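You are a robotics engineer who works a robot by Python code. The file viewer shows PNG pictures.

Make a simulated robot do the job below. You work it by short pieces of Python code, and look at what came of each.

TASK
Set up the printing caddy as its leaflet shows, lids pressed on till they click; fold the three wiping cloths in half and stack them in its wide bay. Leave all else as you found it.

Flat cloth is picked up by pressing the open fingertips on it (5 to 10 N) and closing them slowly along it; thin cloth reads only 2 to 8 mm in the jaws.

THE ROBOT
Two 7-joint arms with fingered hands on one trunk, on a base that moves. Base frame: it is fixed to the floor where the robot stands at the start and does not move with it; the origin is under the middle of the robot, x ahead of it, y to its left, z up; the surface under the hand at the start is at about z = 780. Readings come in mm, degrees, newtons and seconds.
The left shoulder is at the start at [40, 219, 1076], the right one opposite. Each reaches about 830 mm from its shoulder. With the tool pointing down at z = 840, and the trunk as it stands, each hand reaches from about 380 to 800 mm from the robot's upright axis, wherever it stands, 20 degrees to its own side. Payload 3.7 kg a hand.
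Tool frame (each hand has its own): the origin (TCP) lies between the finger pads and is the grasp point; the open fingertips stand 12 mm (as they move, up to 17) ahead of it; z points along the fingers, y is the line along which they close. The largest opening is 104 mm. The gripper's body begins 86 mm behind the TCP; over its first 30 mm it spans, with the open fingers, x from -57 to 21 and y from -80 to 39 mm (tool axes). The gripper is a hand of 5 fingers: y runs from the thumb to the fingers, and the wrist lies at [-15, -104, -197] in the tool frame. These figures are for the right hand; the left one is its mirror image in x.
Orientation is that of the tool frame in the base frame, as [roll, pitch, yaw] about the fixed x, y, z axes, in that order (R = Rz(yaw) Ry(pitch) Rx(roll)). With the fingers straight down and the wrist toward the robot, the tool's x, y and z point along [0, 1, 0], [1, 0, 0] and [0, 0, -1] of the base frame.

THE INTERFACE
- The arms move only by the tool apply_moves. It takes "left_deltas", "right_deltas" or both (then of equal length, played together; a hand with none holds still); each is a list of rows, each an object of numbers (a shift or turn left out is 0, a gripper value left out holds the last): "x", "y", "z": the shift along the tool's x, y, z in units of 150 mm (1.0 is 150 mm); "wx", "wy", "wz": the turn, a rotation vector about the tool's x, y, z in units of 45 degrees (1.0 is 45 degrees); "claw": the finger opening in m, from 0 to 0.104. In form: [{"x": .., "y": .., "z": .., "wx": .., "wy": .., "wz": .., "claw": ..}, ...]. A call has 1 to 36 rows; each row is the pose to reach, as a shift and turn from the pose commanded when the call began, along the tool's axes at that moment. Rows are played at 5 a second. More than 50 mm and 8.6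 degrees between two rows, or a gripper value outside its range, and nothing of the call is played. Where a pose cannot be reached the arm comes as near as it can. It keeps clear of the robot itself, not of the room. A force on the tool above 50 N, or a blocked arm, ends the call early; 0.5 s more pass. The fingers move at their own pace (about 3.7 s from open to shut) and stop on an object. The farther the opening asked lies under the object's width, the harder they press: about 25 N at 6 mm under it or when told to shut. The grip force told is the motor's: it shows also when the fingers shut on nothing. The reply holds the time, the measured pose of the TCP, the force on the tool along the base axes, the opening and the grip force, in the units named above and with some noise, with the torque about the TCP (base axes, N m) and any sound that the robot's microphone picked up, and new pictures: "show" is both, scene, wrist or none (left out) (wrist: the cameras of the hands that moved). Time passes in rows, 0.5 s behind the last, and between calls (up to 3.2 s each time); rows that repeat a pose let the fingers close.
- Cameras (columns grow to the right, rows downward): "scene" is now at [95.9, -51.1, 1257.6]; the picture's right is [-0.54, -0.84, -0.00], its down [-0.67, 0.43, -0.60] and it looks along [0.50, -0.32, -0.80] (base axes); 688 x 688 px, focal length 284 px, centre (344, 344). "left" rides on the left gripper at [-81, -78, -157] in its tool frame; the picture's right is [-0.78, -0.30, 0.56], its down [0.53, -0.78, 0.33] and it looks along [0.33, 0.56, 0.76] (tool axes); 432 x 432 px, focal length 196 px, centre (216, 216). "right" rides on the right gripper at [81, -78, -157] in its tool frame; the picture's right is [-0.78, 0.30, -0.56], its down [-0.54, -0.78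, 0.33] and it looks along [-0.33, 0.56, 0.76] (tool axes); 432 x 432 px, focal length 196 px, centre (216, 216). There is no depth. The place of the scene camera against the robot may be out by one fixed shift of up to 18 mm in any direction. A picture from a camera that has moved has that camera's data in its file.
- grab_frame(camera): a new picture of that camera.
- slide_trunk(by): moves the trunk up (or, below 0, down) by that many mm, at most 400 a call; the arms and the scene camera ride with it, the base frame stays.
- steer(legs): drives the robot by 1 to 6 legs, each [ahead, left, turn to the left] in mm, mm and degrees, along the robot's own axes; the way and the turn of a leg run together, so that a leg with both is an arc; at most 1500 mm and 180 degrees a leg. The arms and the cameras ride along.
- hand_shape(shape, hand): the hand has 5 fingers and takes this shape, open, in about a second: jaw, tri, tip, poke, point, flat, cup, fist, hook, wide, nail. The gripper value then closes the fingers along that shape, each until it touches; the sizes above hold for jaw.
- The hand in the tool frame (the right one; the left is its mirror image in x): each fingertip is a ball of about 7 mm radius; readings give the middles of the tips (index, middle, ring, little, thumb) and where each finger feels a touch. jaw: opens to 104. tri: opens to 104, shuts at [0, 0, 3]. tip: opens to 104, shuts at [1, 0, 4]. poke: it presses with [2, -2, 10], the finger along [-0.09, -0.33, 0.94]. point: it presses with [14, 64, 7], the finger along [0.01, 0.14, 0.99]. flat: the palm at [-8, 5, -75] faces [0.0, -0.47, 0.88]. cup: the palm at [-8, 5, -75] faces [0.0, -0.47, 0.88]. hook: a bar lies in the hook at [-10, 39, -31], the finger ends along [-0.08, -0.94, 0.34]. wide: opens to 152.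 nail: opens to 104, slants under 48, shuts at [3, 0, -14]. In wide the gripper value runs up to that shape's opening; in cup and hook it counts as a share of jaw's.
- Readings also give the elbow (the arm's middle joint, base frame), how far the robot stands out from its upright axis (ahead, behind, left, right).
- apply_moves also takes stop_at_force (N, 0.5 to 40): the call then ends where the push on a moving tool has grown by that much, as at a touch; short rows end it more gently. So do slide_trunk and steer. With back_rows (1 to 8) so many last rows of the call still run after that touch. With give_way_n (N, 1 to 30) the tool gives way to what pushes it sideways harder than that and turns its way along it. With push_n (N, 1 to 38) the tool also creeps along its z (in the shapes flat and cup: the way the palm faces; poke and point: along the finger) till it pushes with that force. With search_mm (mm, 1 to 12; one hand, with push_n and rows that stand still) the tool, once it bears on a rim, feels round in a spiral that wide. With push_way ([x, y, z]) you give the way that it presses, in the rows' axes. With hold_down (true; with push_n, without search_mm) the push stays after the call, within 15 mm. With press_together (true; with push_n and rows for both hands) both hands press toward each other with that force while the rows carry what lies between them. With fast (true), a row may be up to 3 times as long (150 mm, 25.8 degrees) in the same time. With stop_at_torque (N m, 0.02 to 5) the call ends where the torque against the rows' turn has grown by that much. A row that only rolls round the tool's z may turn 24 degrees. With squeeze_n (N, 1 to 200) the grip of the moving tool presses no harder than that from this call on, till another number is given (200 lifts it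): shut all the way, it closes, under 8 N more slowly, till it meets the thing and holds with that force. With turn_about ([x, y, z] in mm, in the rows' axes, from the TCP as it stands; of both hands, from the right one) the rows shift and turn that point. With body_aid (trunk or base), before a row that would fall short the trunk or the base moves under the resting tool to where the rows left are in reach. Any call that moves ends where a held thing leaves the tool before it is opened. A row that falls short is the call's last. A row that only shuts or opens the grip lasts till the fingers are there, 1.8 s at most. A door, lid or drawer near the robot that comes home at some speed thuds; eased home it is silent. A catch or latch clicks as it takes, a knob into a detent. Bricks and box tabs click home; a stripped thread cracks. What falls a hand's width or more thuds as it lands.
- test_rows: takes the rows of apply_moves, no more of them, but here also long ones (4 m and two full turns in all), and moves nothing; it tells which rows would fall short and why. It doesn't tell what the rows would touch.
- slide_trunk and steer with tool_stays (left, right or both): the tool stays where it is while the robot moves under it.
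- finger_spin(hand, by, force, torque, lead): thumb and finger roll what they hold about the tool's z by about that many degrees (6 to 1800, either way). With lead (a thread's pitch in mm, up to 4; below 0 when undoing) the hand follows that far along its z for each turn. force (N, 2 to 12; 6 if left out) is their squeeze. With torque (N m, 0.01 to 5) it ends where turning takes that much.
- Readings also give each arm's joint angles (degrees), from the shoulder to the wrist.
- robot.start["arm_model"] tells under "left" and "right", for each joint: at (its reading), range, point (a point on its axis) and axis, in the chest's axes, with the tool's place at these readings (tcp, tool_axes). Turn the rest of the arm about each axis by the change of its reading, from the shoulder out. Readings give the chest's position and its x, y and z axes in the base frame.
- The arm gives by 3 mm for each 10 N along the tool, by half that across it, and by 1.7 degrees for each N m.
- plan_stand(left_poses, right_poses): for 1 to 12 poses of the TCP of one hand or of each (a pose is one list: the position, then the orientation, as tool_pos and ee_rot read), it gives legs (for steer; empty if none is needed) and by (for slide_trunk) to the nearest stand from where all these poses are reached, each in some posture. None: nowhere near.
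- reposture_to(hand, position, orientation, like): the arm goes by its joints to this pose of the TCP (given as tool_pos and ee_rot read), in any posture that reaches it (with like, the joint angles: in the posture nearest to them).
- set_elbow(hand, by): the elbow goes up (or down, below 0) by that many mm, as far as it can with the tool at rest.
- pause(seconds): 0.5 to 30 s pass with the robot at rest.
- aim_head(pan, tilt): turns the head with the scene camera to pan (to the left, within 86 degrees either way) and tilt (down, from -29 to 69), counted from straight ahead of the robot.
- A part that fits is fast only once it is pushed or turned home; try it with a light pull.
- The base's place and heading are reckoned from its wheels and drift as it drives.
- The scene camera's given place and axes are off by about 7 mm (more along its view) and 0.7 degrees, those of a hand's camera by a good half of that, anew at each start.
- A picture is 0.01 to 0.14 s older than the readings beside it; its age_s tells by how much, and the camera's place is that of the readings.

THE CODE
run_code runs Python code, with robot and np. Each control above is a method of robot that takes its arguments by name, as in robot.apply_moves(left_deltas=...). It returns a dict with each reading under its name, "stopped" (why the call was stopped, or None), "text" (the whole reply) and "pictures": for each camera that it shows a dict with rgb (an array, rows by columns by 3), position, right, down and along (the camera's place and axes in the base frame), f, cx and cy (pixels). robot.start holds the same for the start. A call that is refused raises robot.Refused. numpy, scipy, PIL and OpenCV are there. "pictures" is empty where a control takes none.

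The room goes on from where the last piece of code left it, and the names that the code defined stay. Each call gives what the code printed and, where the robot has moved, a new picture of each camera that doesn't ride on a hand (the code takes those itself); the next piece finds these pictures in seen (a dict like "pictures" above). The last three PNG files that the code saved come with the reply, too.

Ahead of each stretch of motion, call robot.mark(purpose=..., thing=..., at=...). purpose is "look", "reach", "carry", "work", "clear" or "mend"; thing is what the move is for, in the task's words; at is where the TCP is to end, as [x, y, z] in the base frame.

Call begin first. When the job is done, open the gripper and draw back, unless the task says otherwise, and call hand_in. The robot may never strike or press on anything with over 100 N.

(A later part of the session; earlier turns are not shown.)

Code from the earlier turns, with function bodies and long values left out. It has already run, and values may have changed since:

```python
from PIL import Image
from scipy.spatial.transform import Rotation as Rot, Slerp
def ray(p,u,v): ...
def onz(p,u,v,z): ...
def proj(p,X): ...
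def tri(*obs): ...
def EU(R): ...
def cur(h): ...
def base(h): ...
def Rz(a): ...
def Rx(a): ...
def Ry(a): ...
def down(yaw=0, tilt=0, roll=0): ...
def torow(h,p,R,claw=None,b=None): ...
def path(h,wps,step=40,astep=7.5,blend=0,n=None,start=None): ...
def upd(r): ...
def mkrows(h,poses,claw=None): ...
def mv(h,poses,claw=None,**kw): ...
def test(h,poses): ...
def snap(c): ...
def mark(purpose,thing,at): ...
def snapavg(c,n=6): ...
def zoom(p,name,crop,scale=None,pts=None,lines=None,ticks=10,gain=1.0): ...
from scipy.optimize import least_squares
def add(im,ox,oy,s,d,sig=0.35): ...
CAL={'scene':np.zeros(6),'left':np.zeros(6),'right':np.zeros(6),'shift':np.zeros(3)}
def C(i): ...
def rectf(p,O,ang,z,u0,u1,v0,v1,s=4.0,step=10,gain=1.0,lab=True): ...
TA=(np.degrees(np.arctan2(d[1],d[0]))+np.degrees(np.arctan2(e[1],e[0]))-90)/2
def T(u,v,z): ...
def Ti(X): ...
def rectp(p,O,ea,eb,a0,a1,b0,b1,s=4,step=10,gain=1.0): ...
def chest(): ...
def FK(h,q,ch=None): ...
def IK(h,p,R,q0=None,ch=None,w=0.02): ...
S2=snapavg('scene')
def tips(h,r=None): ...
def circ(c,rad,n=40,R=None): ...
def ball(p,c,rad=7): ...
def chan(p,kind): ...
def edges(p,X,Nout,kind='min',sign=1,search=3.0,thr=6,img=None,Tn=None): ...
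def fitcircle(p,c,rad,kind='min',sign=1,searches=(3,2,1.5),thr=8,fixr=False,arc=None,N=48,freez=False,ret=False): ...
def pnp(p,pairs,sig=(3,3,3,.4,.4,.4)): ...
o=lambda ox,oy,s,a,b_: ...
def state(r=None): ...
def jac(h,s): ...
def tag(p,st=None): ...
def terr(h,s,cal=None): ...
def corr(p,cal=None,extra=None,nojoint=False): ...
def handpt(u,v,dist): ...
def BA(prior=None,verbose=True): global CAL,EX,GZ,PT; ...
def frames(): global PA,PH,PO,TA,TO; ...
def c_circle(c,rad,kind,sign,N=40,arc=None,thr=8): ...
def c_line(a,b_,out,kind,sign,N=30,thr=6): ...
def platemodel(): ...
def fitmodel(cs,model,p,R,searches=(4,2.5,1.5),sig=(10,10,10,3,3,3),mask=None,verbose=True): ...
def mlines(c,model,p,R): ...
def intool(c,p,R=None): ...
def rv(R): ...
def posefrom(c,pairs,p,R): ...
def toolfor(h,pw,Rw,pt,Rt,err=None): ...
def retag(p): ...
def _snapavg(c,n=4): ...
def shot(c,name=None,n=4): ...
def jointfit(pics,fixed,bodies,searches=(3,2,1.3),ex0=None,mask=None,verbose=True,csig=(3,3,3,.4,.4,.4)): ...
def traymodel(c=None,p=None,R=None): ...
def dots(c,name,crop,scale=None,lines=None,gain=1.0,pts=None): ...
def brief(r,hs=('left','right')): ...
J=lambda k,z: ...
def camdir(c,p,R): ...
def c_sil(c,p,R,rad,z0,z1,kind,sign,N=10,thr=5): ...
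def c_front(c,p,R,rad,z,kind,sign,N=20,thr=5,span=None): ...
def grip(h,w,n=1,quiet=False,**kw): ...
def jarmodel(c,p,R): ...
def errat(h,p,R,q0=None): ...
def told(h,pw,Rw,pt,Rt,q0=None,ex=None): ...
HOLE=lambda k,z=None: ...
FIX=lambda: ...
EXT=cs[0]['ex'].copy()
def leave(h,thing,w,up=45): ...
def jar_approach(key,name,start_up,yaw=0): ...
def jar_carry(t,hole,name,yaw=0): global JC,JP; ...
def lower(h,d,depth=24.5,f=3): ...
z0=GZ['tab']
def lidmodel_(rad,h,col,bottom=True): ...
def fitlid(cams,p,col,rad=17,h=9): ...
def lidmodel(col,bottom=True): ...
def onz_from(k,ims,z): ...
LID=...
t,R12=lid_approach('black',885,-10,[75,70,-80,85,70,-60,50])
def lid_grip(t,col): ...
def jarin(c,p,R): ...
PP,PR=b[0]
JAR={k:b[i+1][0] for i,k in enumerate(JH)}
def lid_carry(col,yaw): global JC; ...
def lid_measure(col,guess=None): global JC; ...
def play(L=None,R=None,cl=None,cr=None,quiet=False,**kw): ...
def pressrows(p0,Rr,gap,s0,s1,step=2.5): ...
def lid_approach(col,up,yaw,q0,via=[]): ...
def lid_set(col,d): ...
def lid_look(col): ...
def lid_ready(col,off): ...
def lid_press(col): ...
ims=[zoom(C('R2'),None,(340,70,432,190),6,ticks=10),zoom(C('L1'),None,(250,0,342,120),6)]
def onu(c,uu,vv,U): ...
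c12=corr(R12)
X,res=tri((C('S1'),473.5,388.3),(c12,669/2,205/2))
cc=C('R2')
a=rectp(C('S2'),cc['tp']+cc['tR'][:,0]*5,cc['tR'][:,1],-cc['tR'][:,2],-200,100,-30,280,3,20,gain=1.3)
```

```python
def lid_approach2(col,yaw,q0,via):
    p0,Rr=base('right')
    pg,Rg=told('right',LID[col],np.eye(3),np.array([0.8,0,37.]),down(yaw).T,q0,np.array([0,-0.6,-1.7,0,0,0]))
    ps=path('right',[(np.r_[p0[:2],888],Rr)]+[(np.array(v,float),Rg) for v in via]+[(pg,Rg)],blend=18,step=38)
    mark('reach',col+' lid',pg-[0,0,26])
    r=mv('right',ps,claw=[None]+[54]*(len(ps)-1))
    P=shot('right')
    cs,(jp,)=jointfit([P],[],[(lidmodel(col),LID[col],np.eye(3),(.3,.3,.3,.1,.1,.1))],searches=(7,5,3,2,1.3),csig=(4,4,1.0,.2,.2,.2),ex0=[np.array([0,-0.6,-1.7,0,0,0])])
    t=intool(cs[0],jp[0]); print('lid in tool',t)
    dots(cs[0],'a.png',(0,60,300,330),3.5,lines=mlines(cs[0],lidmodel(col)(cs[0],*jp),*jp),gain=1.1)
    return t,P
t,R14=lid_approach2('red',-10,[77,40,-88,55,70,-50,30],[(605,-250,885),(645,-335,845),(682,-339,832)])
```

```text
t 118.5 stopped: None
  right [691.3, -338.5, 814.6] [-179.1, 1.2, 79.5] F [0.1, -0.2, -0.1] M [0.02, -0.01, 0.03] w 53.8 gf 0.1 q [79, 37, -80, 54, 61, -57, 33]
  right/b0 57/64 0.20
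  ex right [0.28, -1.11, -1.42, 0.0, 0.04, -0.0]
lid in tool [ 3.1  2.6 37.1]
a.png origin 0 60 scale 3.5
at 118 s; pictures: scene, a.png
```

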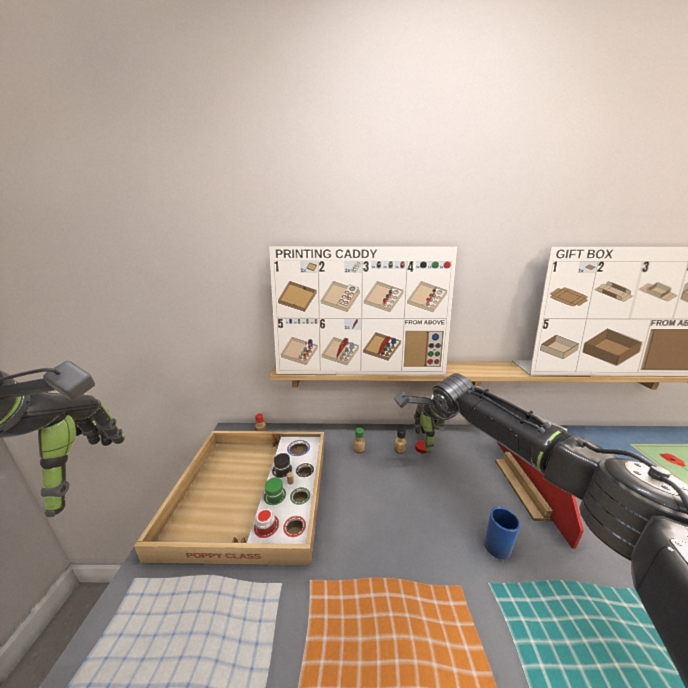

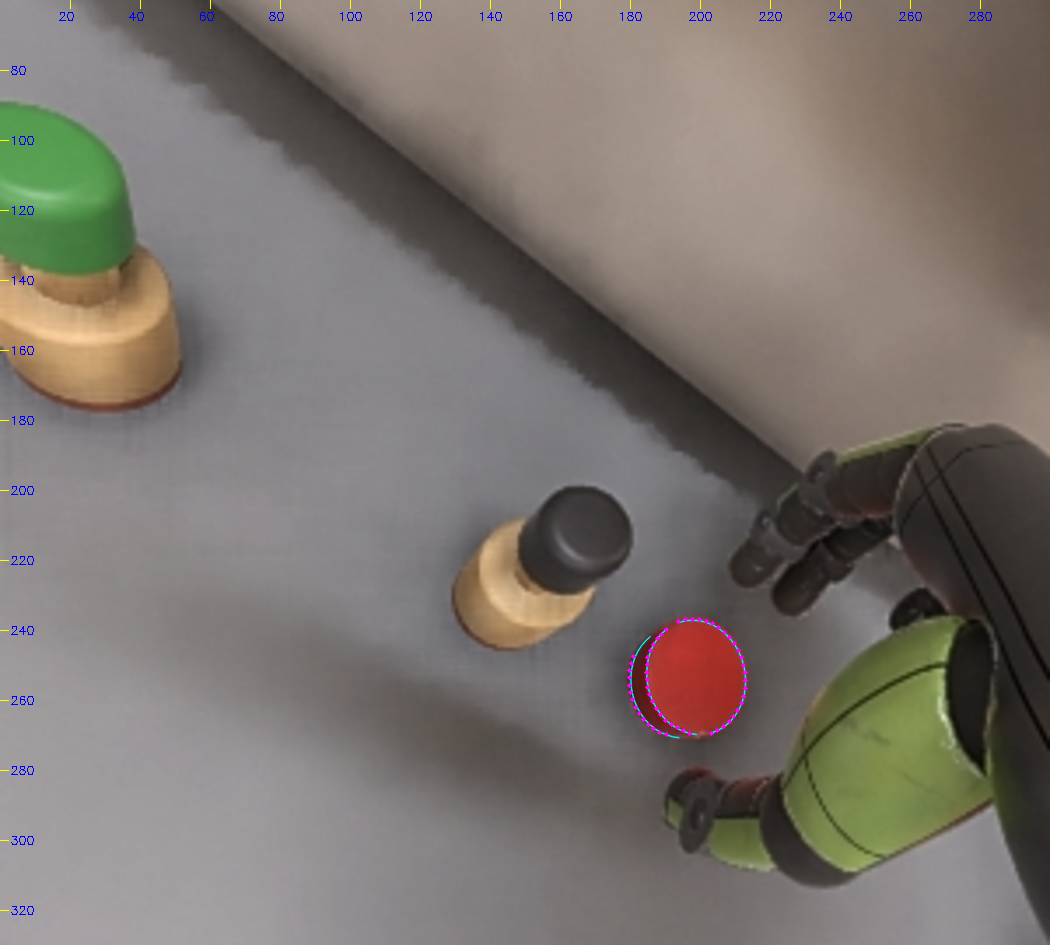

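```python
def lid_grip(t,col,yaw=-10):
    p0,Rr=base('right'); a=p0+Rr@np.array([t[0]-0.5,t[1]+0.6,t[2]]); D=t[2]-11.3; a[2]=p0[2]
    e,_,_=errat('right',a-[0,0,D],Rr); Rn=Rot.from_rotvec(-e[3:],degrees=True).as_matrix()@down(yaw)
    c=corr(R14); tw=c['tp']+c['tR']@t; a[:2]=(tw-e[:3]+down(yaw)@np.array([-0.5,0.6,0]))[:2]
    mark('reach',col+' lid',a-[0,0,D])
    r=mv('right',[(a-[0,0,s],Rn) for s in(D*0.35,D*0.7,D-2,D,D+2,D+4)],claw=[50,47,46,46,46,46],stop_at_force=2)
    print('sank',p0[2]-r['right_tool_pos'][2],'exp',D)
    r=grip('right',0,squeeze_n=12)
    if r['right_grasp_force']<4: r=grip('right',0,squeeze_n=12)
    return r
r=lid_grip(t,'red')
assert r['right_grasp_force']>4 and r['right_gripper_width']>22
p0,Rr=base('right'); pt=np.array([1.2,-1.5,11.3]); Rt=down(0).T
pg,Rg=told('right',JAR['red']+[0,0,53+7],Rz(12),pt,Rt,[88,14,-91,95,53,-76,72],np.array([2.4,1.8,-0.6,0,.2,.1]))
ps=path('right',[(p0+[0,0,22],Rr),(np.array([630,-325,845.]),Rr),(np.array([570,-200,885.]),None),(np.r_[pg[:2],888],Rg),(pg,Rg)],blend=12,step=38)
mark('carry','red lid',pg-[0,0,12])
mv('right',ps)
d,Rl=lid_measure('red')
```

```text
t 120.7 stopped: stopped in row 6 (right hand): the force on the tool changed by as much as was asked; the commanded pose now lies on the row's line, as far along as the tool got
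  right [692.8, -337.5, 788.1] [179.9, 0.6, 79.6] F [0.4, -0.4, 0.6] M [0.0, -0.03, 0.03] w 46.7 gf 0.1 q [76, 37, -80, 53, 60, -53, 34]
  > right_touch: [-, [-13.0, 28.5, 12.2], -, -, -]
sank 26.5 exp 25.83656962622649
t 123.1 stopped: None
  right [692.6, -338.1, 788.5] [179.9, 0.6, 79.6] F [0.1, 0.2, 0.6] M [0.03, -0.04, 0.03] w 27.8 gf 11.7 q [76, 37, -80, 53, 60, -53, 34]
  > right_mean force: [-0.15, -0.08, 1.06]
  > right_touch: [[8.8, 16.2, 3.3], [-6.5, 14.1, 2.7], -, -, [1.1, -18.6, 2.7]]
t 126.4 stopped: None
  right [519.0, 53.8, 860.0] [179.7, 0.1, 101.1] F [0.0, -0.2, -0.1] M [0.02, -0.02, 0.02] w 28.2 gf 11.9 q [82, 12, -84, 94, 47, -82, 71]
  > right_touch: [[7.2, 14.4, 1.7], [-6.5, 13.9, 2.8], -, -, [1.0, -19.2, 3.1]]
  right/b0 329/342 0.20; right/b1 54/105 0.28; right/b2 37/48 0.21
  ex right [2.7, 1.68, -0.85, -0.0, 0.21, 0.1]
lid-jar [-1.7  1.8  8.5] [-0.007, -0.007, 1.0] in tool [ 2.9 -2.3 11. ]
  right/b0 325/343 0.20; right/b1 61/105 0.29; right/b2 38/50 0.22; right/b3 17/24 0.21; scene/b0 286/358 0.21; scene/b1 116/134 0.21; scene/b2 11/24 0.29; scene/b3 17/22 0.19; left/b0 344/352 0.17; left/b1 128/146 0.28; left/b2 39/55 0.23; left/b3 16/24 0.17
  ex right [2.67, 1.93, -0.8, -0.09, 0.19, 0.07]
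  ex scene [1.5, 3.26, -0.39, -0.08, -0.02, -0.04]
  ex left [1.64, 3.03, -2.43, -0.18, -0.16, 0.02]
lid-jar [-0.8  1.3  7.9] [-0.028, 0.001, 1.0] jar moved [-0.5  0.5 -0.1]
at 126 s; pictures: scene, a.png
```

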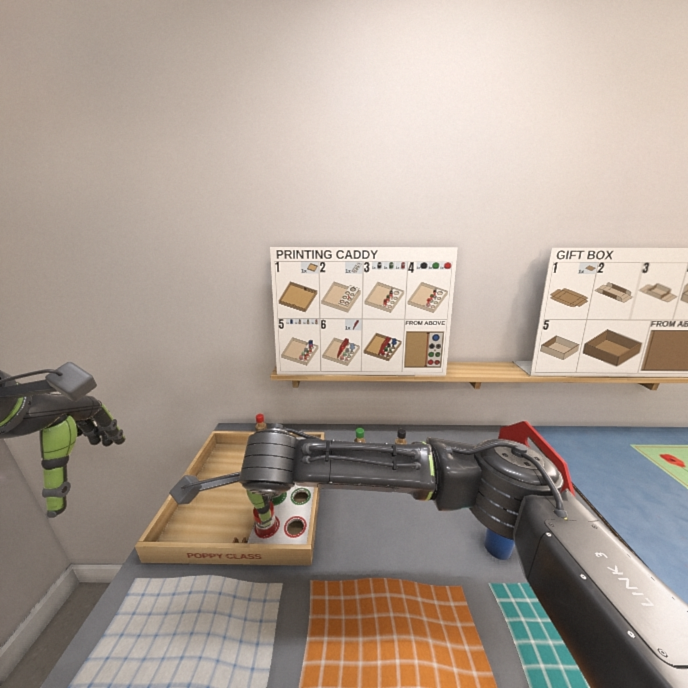

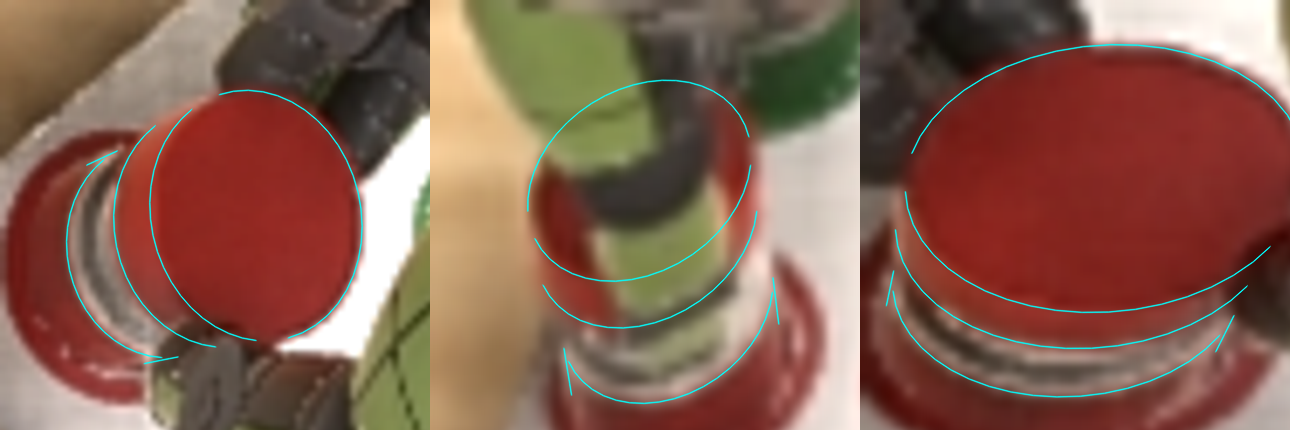

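```python
dep=lid_set('red',np.array([-0.9,1.0,7.9]))
if dep>4.2:
    lid_ready('red',[2.2,-1.5])
    r=lid_press('red')
else: lid_look('red')
```

```text
t 128.6 stopped: stopped in row 8 (right hand): the force on the tool changed by as much as was asked; the commanded pose now lies on the row's line, as far along as the tool got
  right [520.3, 53.1, 845.0] [179.7, 0.1, 101.1] F [0.2, 0.0, 1.7] M [0.01, -0.02, 0.02] w 27.7 gf 12.1 q [80, 12, -85, 94, 46, -81, 71]
  > right_touch: [[7.0, 15.2, 2.0], [-6.3, 14.0, 2.5], -, -, [0.0, -19.2, 1.7]]
lid bottom below jar top 6.395676453131841
t 133.3 stopped: None
  right [518.3, 53.3, 861.9] [179.7, 0.1, 101.1] F [0.0, -0.2, -0.2] M [0.03, -0.04, 0.03] w 0.0 gf 6.7 q [82, 12, -83, 94, 47, -82, 71]
  > right_mean force: [0.03, -0.29, -0.27]
t 136.2 stopped: stopped in row 12 (right hand): the force on the tool changed by as much as was asked; the commanded pose now lies on the row's line, as far along as the tool got
  right [520.1, 54.7, 857.9] [178.8, -0.2, 101.2] F [0.9, 0.5, 3.9] M [0.05, -0.05, 0.02] w 0.0 gf 14.9 q [81, 13, -83, 95, 45, -82, 71]
  > heard: snap
down 3.985688403097697 [[8.4, 1.3, 3.2], [-7.9, 0.6, 3.0], [-24.9, -4.4, -64.9], [-37.1, -5.0, -71.2], [0.8, -2.7, 1.8]]
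at 136 s; pictures: scene, a.png
```

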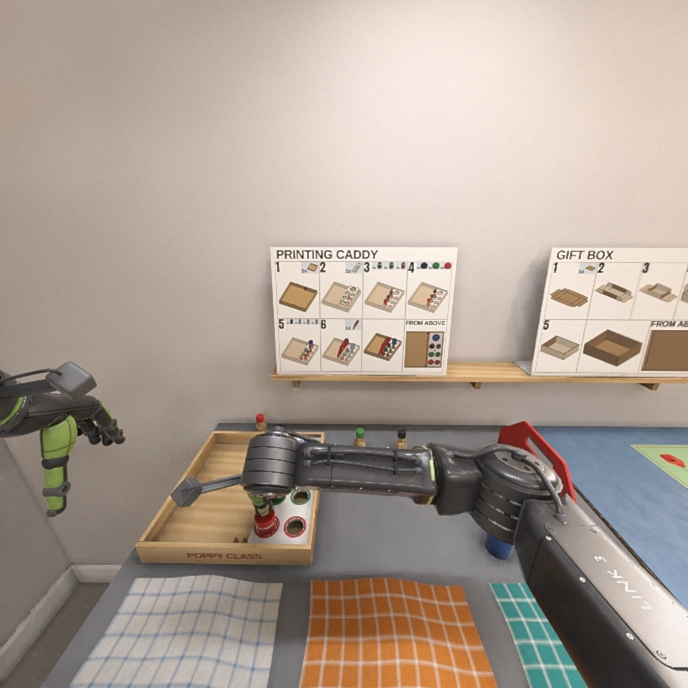

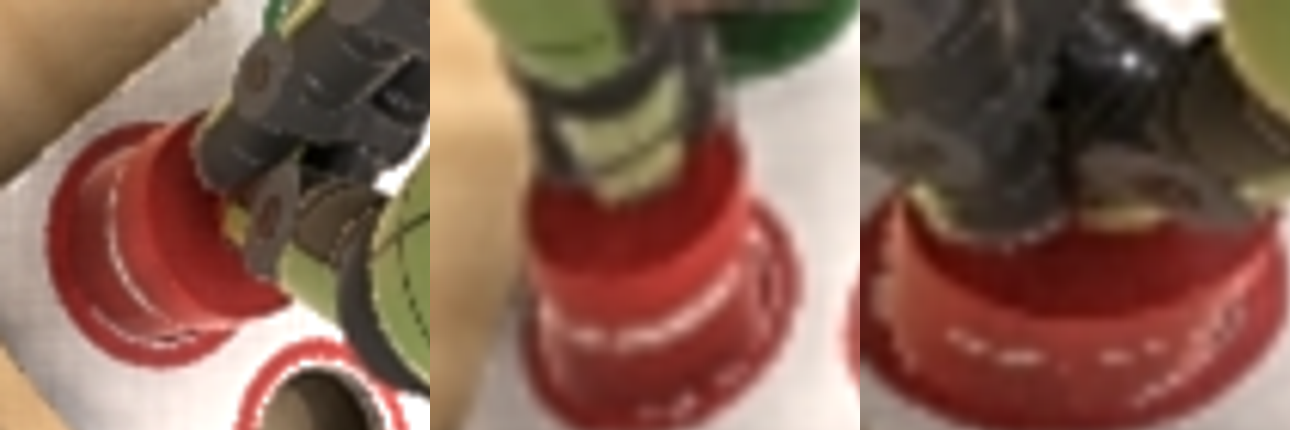

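```python
def refit(p,items):
    cs,_=jointfit([p],items,[],searches=(4,3,2,1.3),csig=(4,4,1,.2,.2,.2),ex0=[np.array([0,-0.6,-1.6,0,0,0])],verbose=False); return cs[0]
c14=corr(R14,CAL,np.array([0.28,-1.11,-1.42,0,0.04,0])); c12=corr(R12,CAL,np.array([-0.06,-0.63,-1.71,-0.04,-0.03,0]))
X,res=tri((c14,165.5,212.5),(c12,70,31)); print(X,res)
sk=np.array([697.5,-274.0,z0])
prof=[(0,15),(3,15),(35,15),(35,7),(45,11),(62,11)]
a=zoom(c14,None,(120,185,195,260),8.5,lines=[proj(c14,circ(sk+[0,0,z],r_)) for z,r_ in prof],gain=1.2)
b=zoom(c12,None,(30,10,110,120),8,lines=[proj(c12,circ(sk+[0,0,z],r_)) for z,r_ in prof],gain=1.2)
H=max(a.shape[0],b.shape[0]); pad=lambda im:np.pad(im,((0,H-im.shape[0]),(0,0),(0,0)))
Image.fromarray(np.hstack([pad(a),pad(b)])).save('a.png')
cu=np.array([428.5,-363.7,z0])
a=zoom(C('R9'),None,(205,285,295,350),7,lines=[proj(C('R9'),circ(cu+[0,0,z],r_)) for z,r_ in((0,22.3),(74,22.3),(74,19.3))])
b=zoom(C('R1'),None,(135,160,195,215),9,lines=[proj(C('R1'),circ(cu+[0,0,z],r_)) for z,r_ in((0,22.3),(74,22.3),(74,19.3))])
H=max(a.shape[0],b.shape[0]); Image.fromarray(np.hstack([pad(a),pad(b)])).save('b.png')
```

```text
[ 696.6 -273.9  842.4] [1.2 1.2]
at 136 s; pictures: a.png, b.png
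```

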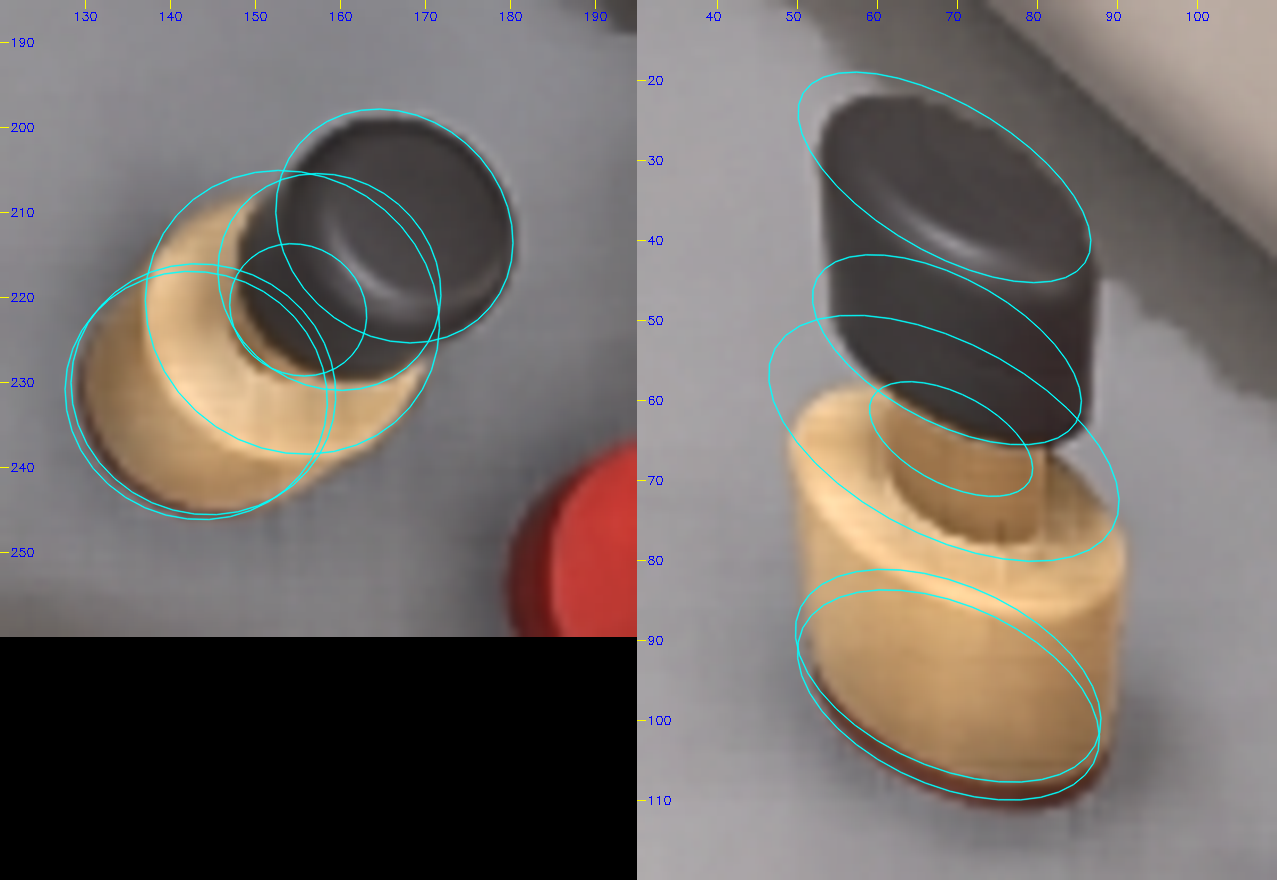

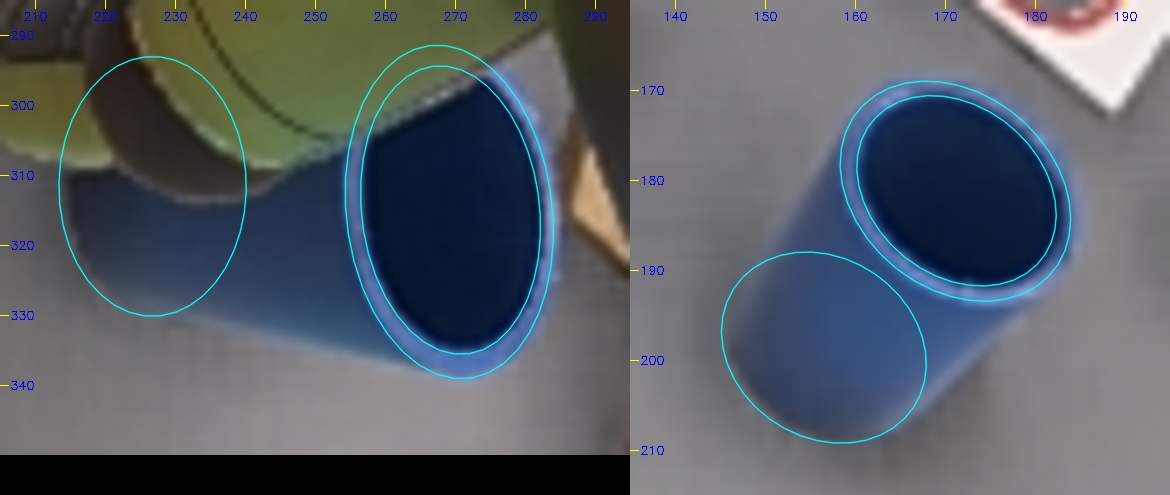

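```python
def stampmodel_(col,rb=14.7,hb=31,rh=10.7,h0=45,h1=60.5):
    hk,hs=('min',1)
    def m(c,p,R):
        a,d=camdir(c,p,R); ph=np.degrees(np.arccos(min(.99,rh/np.hypot(d[0],d[1]))))
        return [c_front(c,p,R,rb,3,'lum',-1,thr=4),c_front(c,p,R,rb,hb,'lum',-1,thr=3),c_front(c,p,R,rh,h0,'lum',1,14,thr=5),c_circle([0,0,h1],rh-.2,hk,hs,16,(a+ph+5,a+360-ph-5),4)]+c_sil(c,p,R,rb,5,hb-2,'wood',-1,8,4)+c_sil(c,p,R,rh,h0+1,h1-2,hk,hs,6,4)
    return m
x=np.array([696.8,-274.6,14.7,31,10.7,45,60.5])
for s in(3,2,1.3):
    D=[]
    for c in(c14,c12):
        P_=np.r_[x[:2],z0]
        for i,m in enumerate(stampmodel_('black',*x[2:])(c,P_,np.eye(3))):
            e,n,ok,_=edges(c,P_+m['X'],m['N'],m['kind'],m['sign'],s,m['thr'],None,m['T']); D.append((c,i,e,n,ok))
    so=least_squares(lambda y:np.concatenate([((proj(c,np.r_[y[:2],z0]+stampmodel_('black',*y[2:])(c,np.r_[y[:2],z0],np.eye(3))[i]['X'])-e)*n).sum(1)[ok] for c,i,e,n,ok in D]),x,loss='cauchy',f_scale=.3); x=so.x
print(np.round(x,2).tolist(),(np.abs(so.fun)<.5).mean()); SP=x[2:]
stampmodel=lambda col:stampmodel_(col,*SP)
STP={'black':np.r_[x[:2],z0],'green':np.r_[PT['sG'][:2]+[-1,0],z0],'red':np.r_[PT['sR'][:2],z0]}
cs,(sg_,)=jointfit([R14],[(lidmodel('red'),LID['red'],np.eye(3)),(stampmodel('black'),STP['black'],np.eye(3))],[(stampmodel('green'),STP['green'],np.eye(3),(3,3,.3,.1,.1,.1))],ex0=[np.array([0.28,-1.11,-1.42,0,0.04,0])],searches=(5,3,2,1.3))
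print(sg_[0],STP['green']); STP['green'][:2]=(sg_[0][:2]+STP['green'][:2])/2
EXS=np.array([0.3,-1.1,-1.4,0,0,0])
def stamp_approach(col,via,yaw=-10):
    p0,Rr=base('right')
    pg,Rg=told('right',STP[col],np.eye(3),np.array([0.5,0,79.]),down(yaw).T,[77,30,-80,50,60,-57,33],EXS)
    ps=path('right',[(np.r_[p0[:2],892],Rr)]+[(np.array(v,float),Rg) for v in via]+[(pg+Rz(TA)@[-30,0,5],Rg),(pg,Rg)],blend=14,step=38)
    mark('reach',col+' stamp',pg-[0,0,22])
    r=mv('right',ps,claw=[None]+[42]*(len(ps)-1))
    P=shot('right')
    cs,(jp,)=jointfit([P],[],[(stampmodel(col),STP[col],np.eye(3),(.3,.3,.3,.1,.1,.1))],searches=(6,4,2,1.3),csig=(4,4,1.0,.2,.2,.2),ex0=[EXS])
    t=intool(cs[0],jp[0]); print('stamp in tool',t,'top',intool(cs[0],jp[0]+[0,0,53]))
    dots(cs[0],'a.png',(130,190,270,320),6,lines=mlines(cs[0],stampmodel(col)(cs[0],*jp),*jp),gain=1.2)
    return cs[0],jp[0],Rg
cst,sp_,Rg=stamp_approach('black',[(590,-190,888)])
```

```text
[698.16, -275.14, 14.84, 27.87, 10.61, 44.8, 61.07] 0.9020618556701031
  right/b0 56/64 0.21; right/b1 94/96 0.19; right/b2 61/67 0.18
  ex right [0.21, -0.98, -1.4, 0.04, -0.01, 0.19]
[ 717.8 -168.3  779.6] [ 716.8 -167.1  779.5]
t 139.8 stopped: None
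  right [696.7, -277.3, 853.4] [-179.2, 1.2, 79.6] F [0.0, -0.1, 0.1] M [0.01, -0.02, 0.04] w 41.6 gf 0.1 q [81, 32, -76, 57, 56, -65, 38]
  right/b0 94/94 0.19
  ex right [-0.33, -0.0, 0.02, 0.09, -0.1, 0.0]
stamp in tool [ 0.9  3.9 77.9] top [ 0.3  3.3 24.9]
a.png origin 130 190 scale 6
at 140 s; pictures: scene, a.png
```

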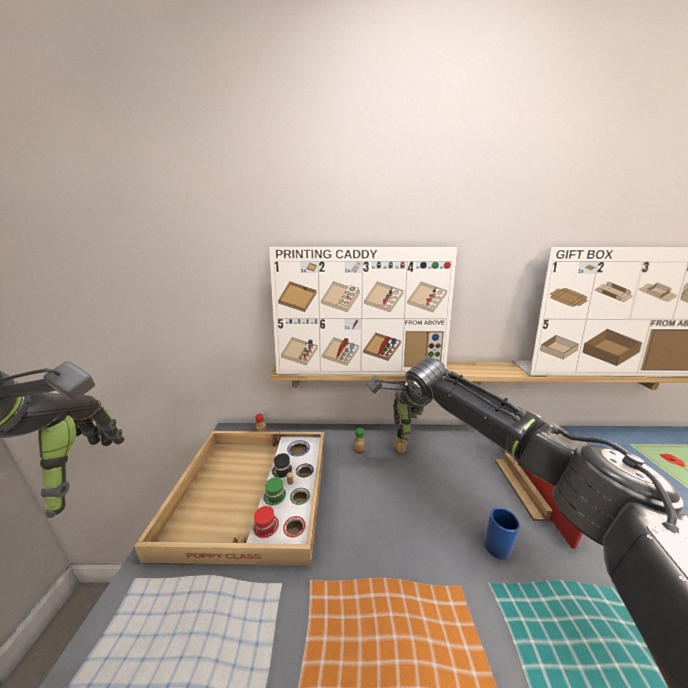

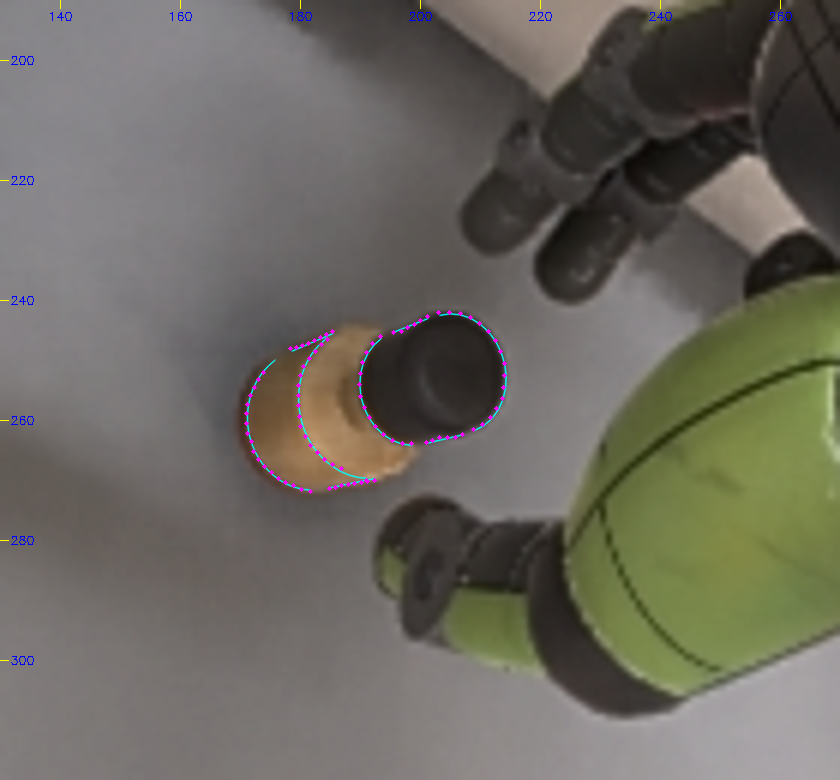

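```python
def stamp_grip(h,c,sp,Rg,name,aim=(1.0,-0.7,3.5)):
    p0,Rr=base(h); head=intool(c,sp+[0,0,53]); g=p0+Rr@head-Rg@np.array(aim)
    mark('reach',name,g)
    mv(h,path(h,[(g,Rg)],step=11),claw=[38,33,30][:len(path(h,[(g,Rg)],step=11))],quiet=True)
    r=grip(h,0,squeeze_n=6)
    if r[h+'_grasp_force']<3: r=grip(h,0,squeeze_n=6)
    print(r[h+'_fingertips'])
    assert r[h+'_grasp_force']>3 and r[h+'_gripper_width']>9
def stamp_measure(col,hole,h='right',ex=None,pt=None,Rt=None,others=True):
    global JC
    pt=np.array([1.0,-0.7,56.5]) if pt is None else pt; Rt=down(0).T if Rt is None else Rt; ex=EXT if ex is None else ex
    P=shot(h); S=shot('scene'); L=shot('left' if h=='right' else 'right'); c=corr(P,CAL,ex)
    cs,(jp,)=jointfit([P],FIX(),[(stampmodel(col),c['tp']+c['tR']@pt,c['tR']@Rt,(5,5,2,5,5,.1))],searches=(5,3,2,1.3),ex0=[ex])
    print('stamp-hole',jp[0]-HOLE(hole),jp[1][:,2].round(3).tolist(),'in tool',intool(cs[0],jp[0]))
    pics=[P,S,L] if others else [P,S]
    cs,(jp2,pl)=jointfit(pics,FIX()[:1],[(stampmodel(col),jp[0],jp[1],(5,5,2,5,5,.1)),(platemodel(),PP,PR,(1,1,.3,.1,.1,.3))],ex0=[cs[0]['ex']]+[np.zeros(6)]*(len(pics)-1))
    hw=pl[0]+pl[1]@[PH[hole][0],PH[hole][1],0]
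    print('stamp-hole',jp2[0]-hw,jp2[1][:,2].round(3).tolist(),'plate',Ti(pl[0]))
    ims=[]
    for c in cs:
        u=proj(c,jp2[0]+[0,0,20]); w=40 if c['cam']==h else 24
        ims.append(zoom(c,None,(u[0]-w,u[1]-w,u[0]+w,u[1]+w),440/(2*w),lines=mlines(c,stampmodel(col)(c,*jp2),*jp2),gain=1.2,ticks=0)[:430,:430])
    Image.fromarray(np.hstack(ims)).save('a.png'); JC=cs
    return jp2[0]-hw,jp2[1],jp2[0]
def stamp_carry(col,hole,yaw):
    p0,Rr=base('right'); pt=np.array([1.0,-0.7,56.5])
    pg,Rg=told('right',HOLE(hole,PP[2]+8),Rz(yaw),pt,down(0).T,[88,2,-88,57,56,-70,61],EXT*[.85,.8,1,1,.7,1])
    a=Ti(p0); b=Ti(pg)
    ps=path('right',[(p0+[0,0,16],Rr),(T(min(70,b[0]+40),a[1],880),Rr),(T(b[0],-190,900),Rg),(np.r_[pg[:2],900],Rg),(pg,Rg)],blend=10,step=35)
    mark('carry',col+' stamp',pg-[0,0,32])
    mv('right',ps)
    return stamp_measure(col,hole)
stamp_grip('right',cst,sp_,Rg,'black stamp')
d,Rs,sb=stamp_carry('black','hk',-5)
```

```text
t 142.3 stopped: None
  right [700.4, -279.3, 832.3] [-180.0, 0.4, 79.2] F [0.1, -0.3, 0.3] M [0.04, -0.04, 0.03] w 11.4 gf 4.4 q [79, 32, -76, 56, 55, -62, 39]
  > right_mean force: [0.04, -0.26, 0.28]
  > right_touch: [[7.2, 8.0, 5.8], [-5.4, 5.3, 3.6], -, -, [0.4, -11.9, 3.4]]
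[[9.1, 14.0, 5.1], [-8.3, 10.9, 4.4], [-25.4, -6.6, -58.6], [-35.8, -7.0, -64.6], [-1.7, -16.8, 2.3]]
t 144.8 stopped: None
  right [639.3, -24.9, 877.6] [179.3, -0.1, 84.3] F [-0.1, -0.1, -0.3] M [-0.01, -0.02, 0.02] w 12.8 gf 4.2 q [84, 12, -81, 70, 48, -78, 65]
  > right_touch: [[6.8, 8.4, 4.5], [-5.1, 5.5, 3.9], -, -, [0.3, -12.4, 2.6]]
  right/b0 167/174 0.17; right/b1 223/229 0.19; right/b2 63/80 0.20
  ex right [2.21, 2.34, -0.12, 0.06, 0.21, 0.09]
stamp-hole [-2.7  1.5  8.9] [0.049, -0.021, 0.999] in tool [ 2.1 -3.2 57.9]
  right/b0 166/172 0.14; right/b1 67/81 0.27; right/b2 223/229 0.17; scene/b0 392/434 0.21; scene/b1 45/65 0.19; scene/b2 222/230 0.18; left/b0 335/346 0.17; left/b1 60/74 0.24; left/b2 197/200 0.17
  ex right [3.02, 2.49, -0.1, 0.07, 0.41, 0.09]
  ex scene [1.68, 3.4, 0.23, -0.17, -0.01, 0.04]
  ex left [1.88, 3.63, -2.25, -0.34, -0.06, 0.07]
stamp-hole [-3.4  1.5 10.4] [0.054, -0.004, 0.999] plate [  0.3 -89.  814.1]
at 145 s; pictures: scene, a.png
```

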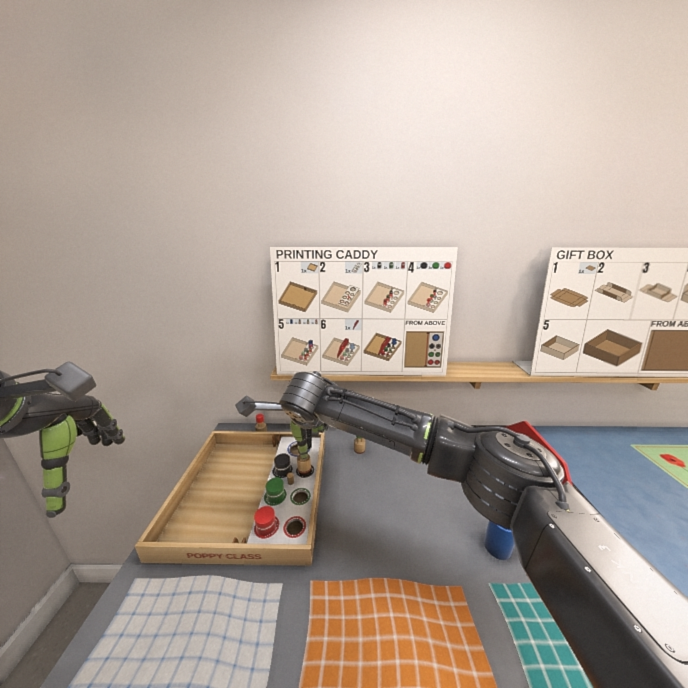

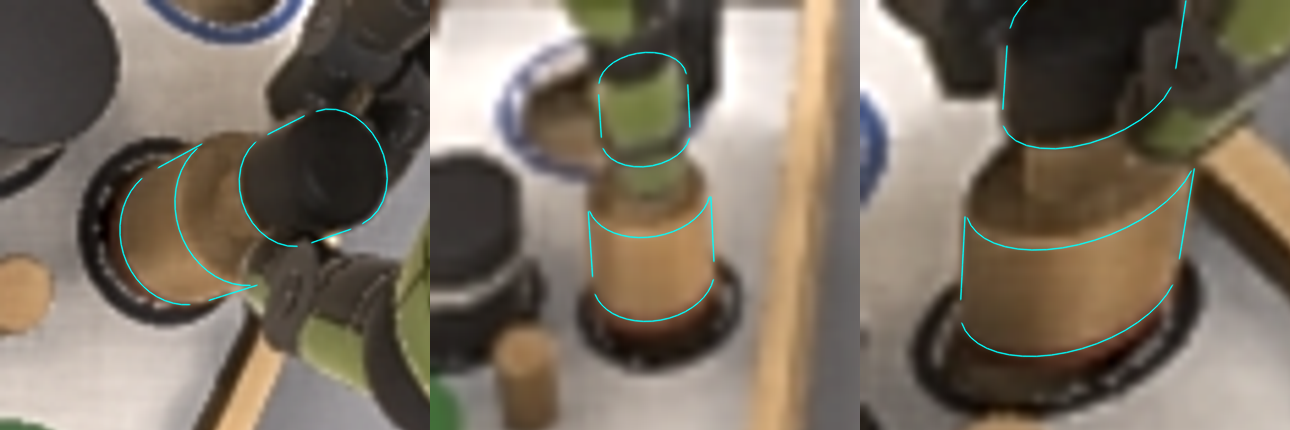

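```python
def lower2(h,d,axis,bottom,c,depth=24.5,f=2.5,gain=0.85):
    p0,Rr=base(h); axis=np.array(axis)/np.linalg.norm(axis)
    Q=Rot.from_rotvec(gain*np.cross(axis,[0,0,1])).as_matrix(); arm=c['tp']-bottom
    a=p0+(Q@arm-arm)-np.r_[d[:2],0]; Rn=Q@Rr; z=d[2]
    r=mv(h,[(a-[0,0,s],Rn) for s in(z*0.25,z*0.5,z*0.8,z+1,z+5,z+11,z+17,z+depth-2,z+depth+1,z+depth+4)],stop_at_force=f)
    s=a[2]-r[h+'_tool_pos'][2]; print('sank',round(s,1),'expected',round(z+depth,1)); return abs(s-z-depth)<3.5
ok=lower2('right',np.array([-3.1,1.5,9.8]),[0.052,-0.01,1],sb,JC[0])
```

```text
t 147.6 stopped: stopped in row 10 (right hand): the force on the tool changed by as much as was asked; the commanded pose now lies on the row's line, as far along as the tool got
  right [640.7, -25.1, 842.8] [176.7, 0.1, 84.3] F [0.1, -0.4, 1.6] M [0.05, -0.03, 0.04] w 11.7 gf 5.1 q [81, 12, -83, 71, 43, -75, 68]
  > right_touch: [[6.6, 8.8, 4.3], [-5.3, 6.0, 4.0], -, -, [1.0, -12.3, 3.9]]
sank 34.0 expected 34.3
at 148 s; pictures: scene
```

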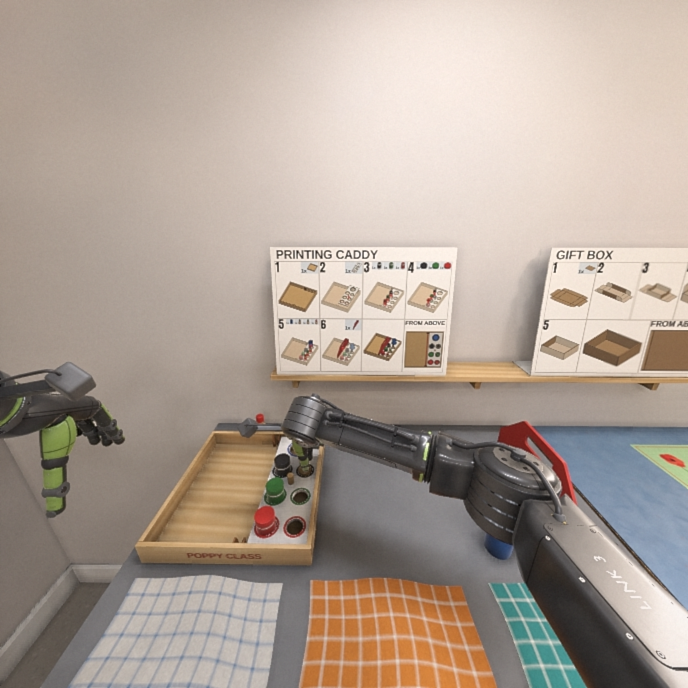

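```python
leave('right','black stamp',32)
cst,sp_,Rg=stamp_approach('green',[(640,-130,885)])
head=intool(cst,sp_+[0,0,53])
if np.linalg.norm(head[:2])<6 and 20<head[2]<30:
    stamp_grip('right',cst,sp_,Rg,'green stamp')
    d,Rs,sb=stamp_carry('green','hg',-8)
```

```text
opened 31.4 [-0.2, -0.2, 0.0]
t 151.7 stopped: None
  right [717.8, -169.7, 856.1] [-179.9, 0.6, 79.5] F [-0.1, -0.3, 0.2] M [0.05, -0.02, 0.04] w 39.8 gf 0.1 q [83, 17, -77, 48, 52, -66, 45]
  right/b0 86/95 0.23
  ex right [-0.84, 0.57, -0.43, 0.09, -0.1, 0.0]
stamp in tool [-0.8  2.1 80. ] top [-0.9  2.  27. ]
a.png origin 130 190 scale 6
t 154.2 stopped: None
  right [719.9, -172.9, 832.9] [179.9, 0.6, 79.5] F [-0.1, -0.1, 0.3] M [0.01, -0.03, 0.02] w 15.4 gf 4.5 q [81, 17, -77, 46, 51, -63, 45]
  > right_mean force: [-0.15, -0.18, 0.23]
  > right_touch: [[7.3, 11.0, 4.5], [-4.5, 6.0, 2.1], -, -, [1.2, -9.3, 3.4]]
[[8.9, 15.8, 4.1], [-8.9, 8.7, 2.0], [-25.0, -6.6, -58.6], [-36.6, -7.9, -65.3], [-0.2, -14.6, 1.9]]
t 156.5 stopped: None
  right [572.4, -12.1, 877.0] [179.6, 0.3, 81.1] F [-0.5, -0.4, -0.5] M [0.05, -0.1, 0.02] w 15.0 gf 5.3 q [83, 14, -80, 87, 46, -90, 78]
  > right_touch: [[8.4, 10.5, 4.7], [-3.8, 4.9, 2.9], -, -, [0.5, -9.3, 2.3]]
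  right/b0 231/247 0.21; right/b1 190/225 0.23; right/b2 58/71 0.21
  ex right [2.04, 1.54, -1.3, 0.1, 0.04, 0.14]
stamp-hole [-1.3  1.3  9.5] [0.039, 0.037, 0.999] in tool [ 3.3 -1.9 55.3]
  right/b0 237/249 0.18; right/b1 61/72 0.25; right/b2 217/228 0.17; scene/b0 293/336 0.21; scene/b1 44/63 0.25; scene/b2 169/178 0.17; left/b0 339/345 0.16; left/b1 46/61 0.26; left/b2 180/183 0.18
  ex right [2.55, 1.94, -0.47, 0.01, 0.27, 0.07]
  ex scene [3.82, 1.33, 1.79, -0.02, 0.23, 0.12]
  ex left [1.82, 3.53, -2.59, -0.33, -0.12, 0.05]
stamp-hole [-1.4  1.3  8.9] [0.041, 0.035, 0.999] plate [  0.5 -89.2 813.9]
at 156 s; pictures: scene, a.png
```

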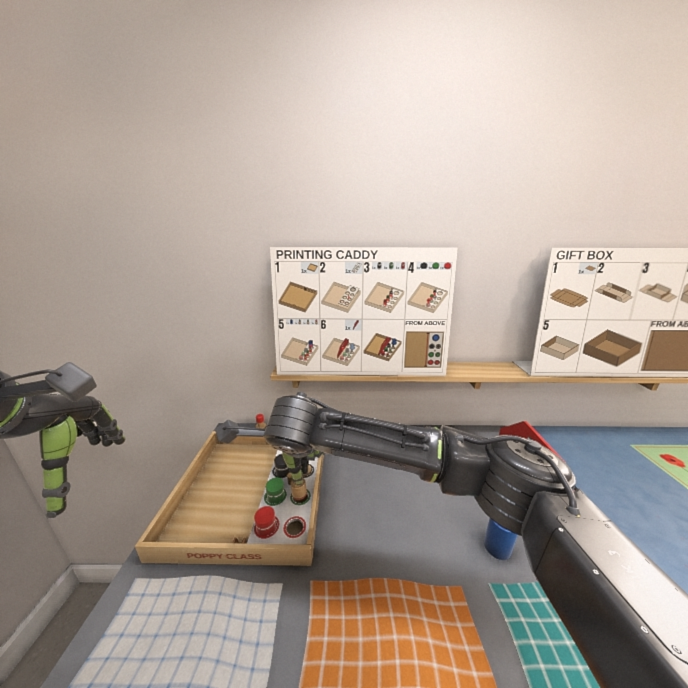

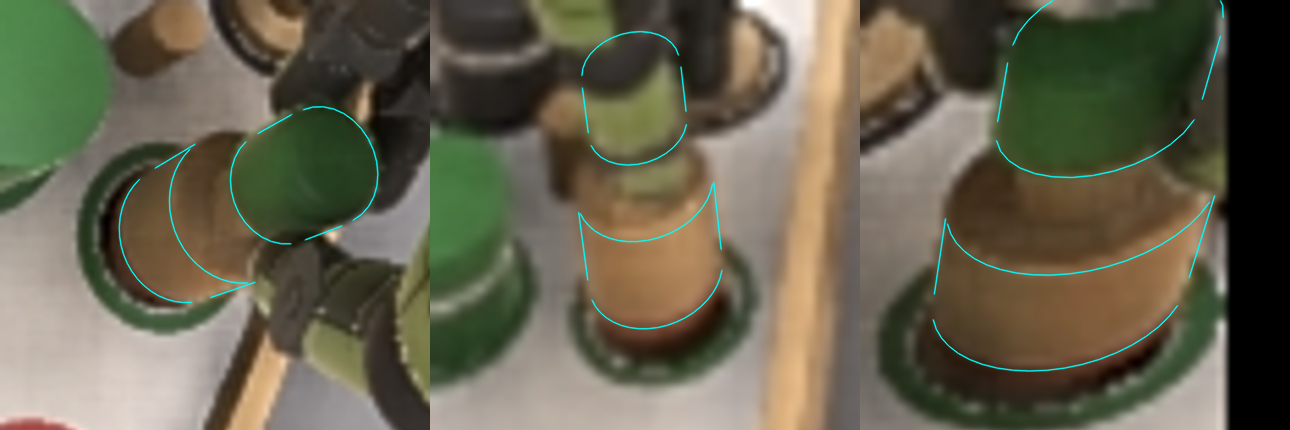

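```python
ok=lower2('right',np.array([-1.35,1.3,9.1]),[0.04,0.035,1],sb,JC[0])
for yaw in(5,15,25):
    rows=[]
    for z in(30,8,-24):
        pg,Rg=told('right',HOLE('hB',PP[2]+z),Rz(yaw),np.array([1,-.7,66.]),down(0).T,[88,2,-88,40,56,-70,61],EXT); rows.append((pg,Rg))
        print(yaw,z,IK('right',pg,Rg,[88,2,-88,40,56,-70,61]))
    test('right',[(base('right')[0]+[0,0,60],base('right')[1])]+rows)
```

```text
t 159.2 stopped: stopped in row 10 (right hand): the force on the tool changed by as much as was asked; the commanded pose now lies on the row's line, as far along as the tool got
  right [572.4, -14.9, 843.1] [178.0, -1.7, 81.3] F [-0.1, -0.4, 0.3] M [0.05, -0.05, 0.03] w 13.1 gf 6.1 q [79, 16, -83, 89, 41, -86, 81]
  > right_touch: [[6.3, 10.6, 4.1], [-4.3, 5.8, 2.8], -, -, [0.6, -10.2, 3.0]]
sank 33.7 expected 33.6
5 30 (array([ 90.7,  -1.7, -82.6,  33.7,  63.5, -63. ,  35. ]), np.float64(0.012367884423493946))
5 8 (array([ 88.7,  -1.4, -83.5,  34.2,  62.6, -61.2,  36.1]), np.float64(0.011584641726761378))
5 -24 (array([ 85.9,  -1.5, -84.7,  33.9,  61.4, -58.2,  37.1]), np.float64(0.011654922652414535))
every row is in reach
right fingertips at the last pose, as now bent (base frame): [[727.0, -3.0, 850.0], [721.0, -22.0, 851.0], [709.0, -38.0, 919.0], [709.0, -50.0, 925.0], [697.0, -14.0, 851.0]]
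15 30 (array([ 89.8,  -0.3, -79.4,  33.2,  67.7, -60.5,  21.5]), np.float64(0.017759939012682937))
15 8 (array([ 87.8,   0. , -80.3,  33.8,  67. , -58.6,  22.3]), np.float64(0.017090526934524813))
15 -24 (array([ 85. ,  -0.1, -81.5,  33.4,  66.1, -55.5,  23. ]), np.float64(0.01758336887637771))
every row is in reach
right fingertips at the last pose, as now bent (base frame): [[725.0, 0.0, 850.0], [722.0, -20.0, 851.0], [714.0, -38.0, 919.0], [716.0, -50.0, 925.0], [698.0, -17.0, 851.0]]
25 30 (array([ 89. ,  -0.6, -74.8,  29.4,  72.5, -59.5,   5.5]), np.float64(0.029047769129418425))
25 8 (array([ 86.9,  -0.3, -75.7,  30.1,  72. , -57.5,   6. ]), np.float64(0.028129884505546994))
25 -24 (array([ 84.1,  -0.4, -76.6,  29.7,  71.4, -54.4,   6. ]), np.float64(0.02946510953140813))
every row is in reach
right fingertips at the last pose, as now bent (base frame): [[723.0, 2.0, 849.0], [723.0, -18.0, 850.0], [718.0, -37.0, 919.0], [722.0, -48.0, 925.0], [698.0, -19.0, 850.0]]
at 159 s; pictures: scene
```

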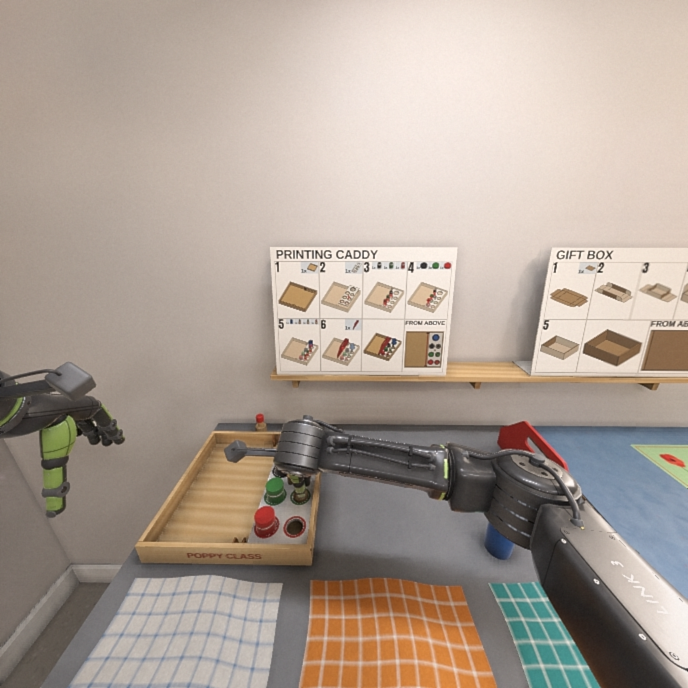

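```python
def cupmodel(c,p,R):
    a,d=camdir(c,p,R); ph=np.degrees(np.arccos(min(.99,22.5/np.hypot(d[0],d[1]))))
    return [c_circle([0,0,74],19.3,'lum',1,40,thr=5),c_front(c,p,R,22.5,0,'min',1,thr=4)]+c_sil(c,p,R,22.5,3,70,'min',1,16,4)
leave('right','green stamp',30)
p0,Rr=base('right')
pg,Rg=told('right',cu,np.eye(3),np.array([0.8,0,94.]),down(-5).T,[84,80,-89,120,54,-66,60],EX['R9'])
ps=path('right',[(np.r_[p0[:2],893],Rr),(np.r_[pg[:2],895],Rg),(pg,Rg)],blend=14,step=38)
mark('reach','blue cup',pg-[0,0,28])
r=mv('right',ps,claw=[32]+[66]*(len(ps)-1))
P=shot('right')
cs,(jp,)=jointfit([P],[],[(cupmodel,cu,np.eye(3),(.3,.3,.3,.1,.1,.1))],searches=(6,4,2,1.3),ex0=[EX['R9']],csig=(4,4,1.0,.2,.2,.2))
t=intool(cs[0],jp[0]+[0,0,62]); print('cup grip point in tool',t)
dots(cs[0],'a.png',(130,190,270,320),6,lines=mlines(cs[0],cupmodel(cs[0],*jp),*jp),gain=1.2)
```

```text
opened 30.2 [-0.1, -0.4, -0.1]
t 163.6 stopped: None
  right [429.7, -368.9, 870.3] [180.0, -0.1, 84.2] F [-0.2, -0.1, 0.0] M [0.01, -0.04, 0.02] w 65.8 gf 0.0 q [71, 87, -72, 124, 61, -64, 50]
  right/b0 41/64 0.23
  ex right [-0.6, -0.53, -1.74, 0.04, 0.11, -0.0]
cup grip point in tool [ 3.3  1.6 29.8]
a.png origin 130 190 scale 6
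at 164 s; pictures: scene, a.png
```

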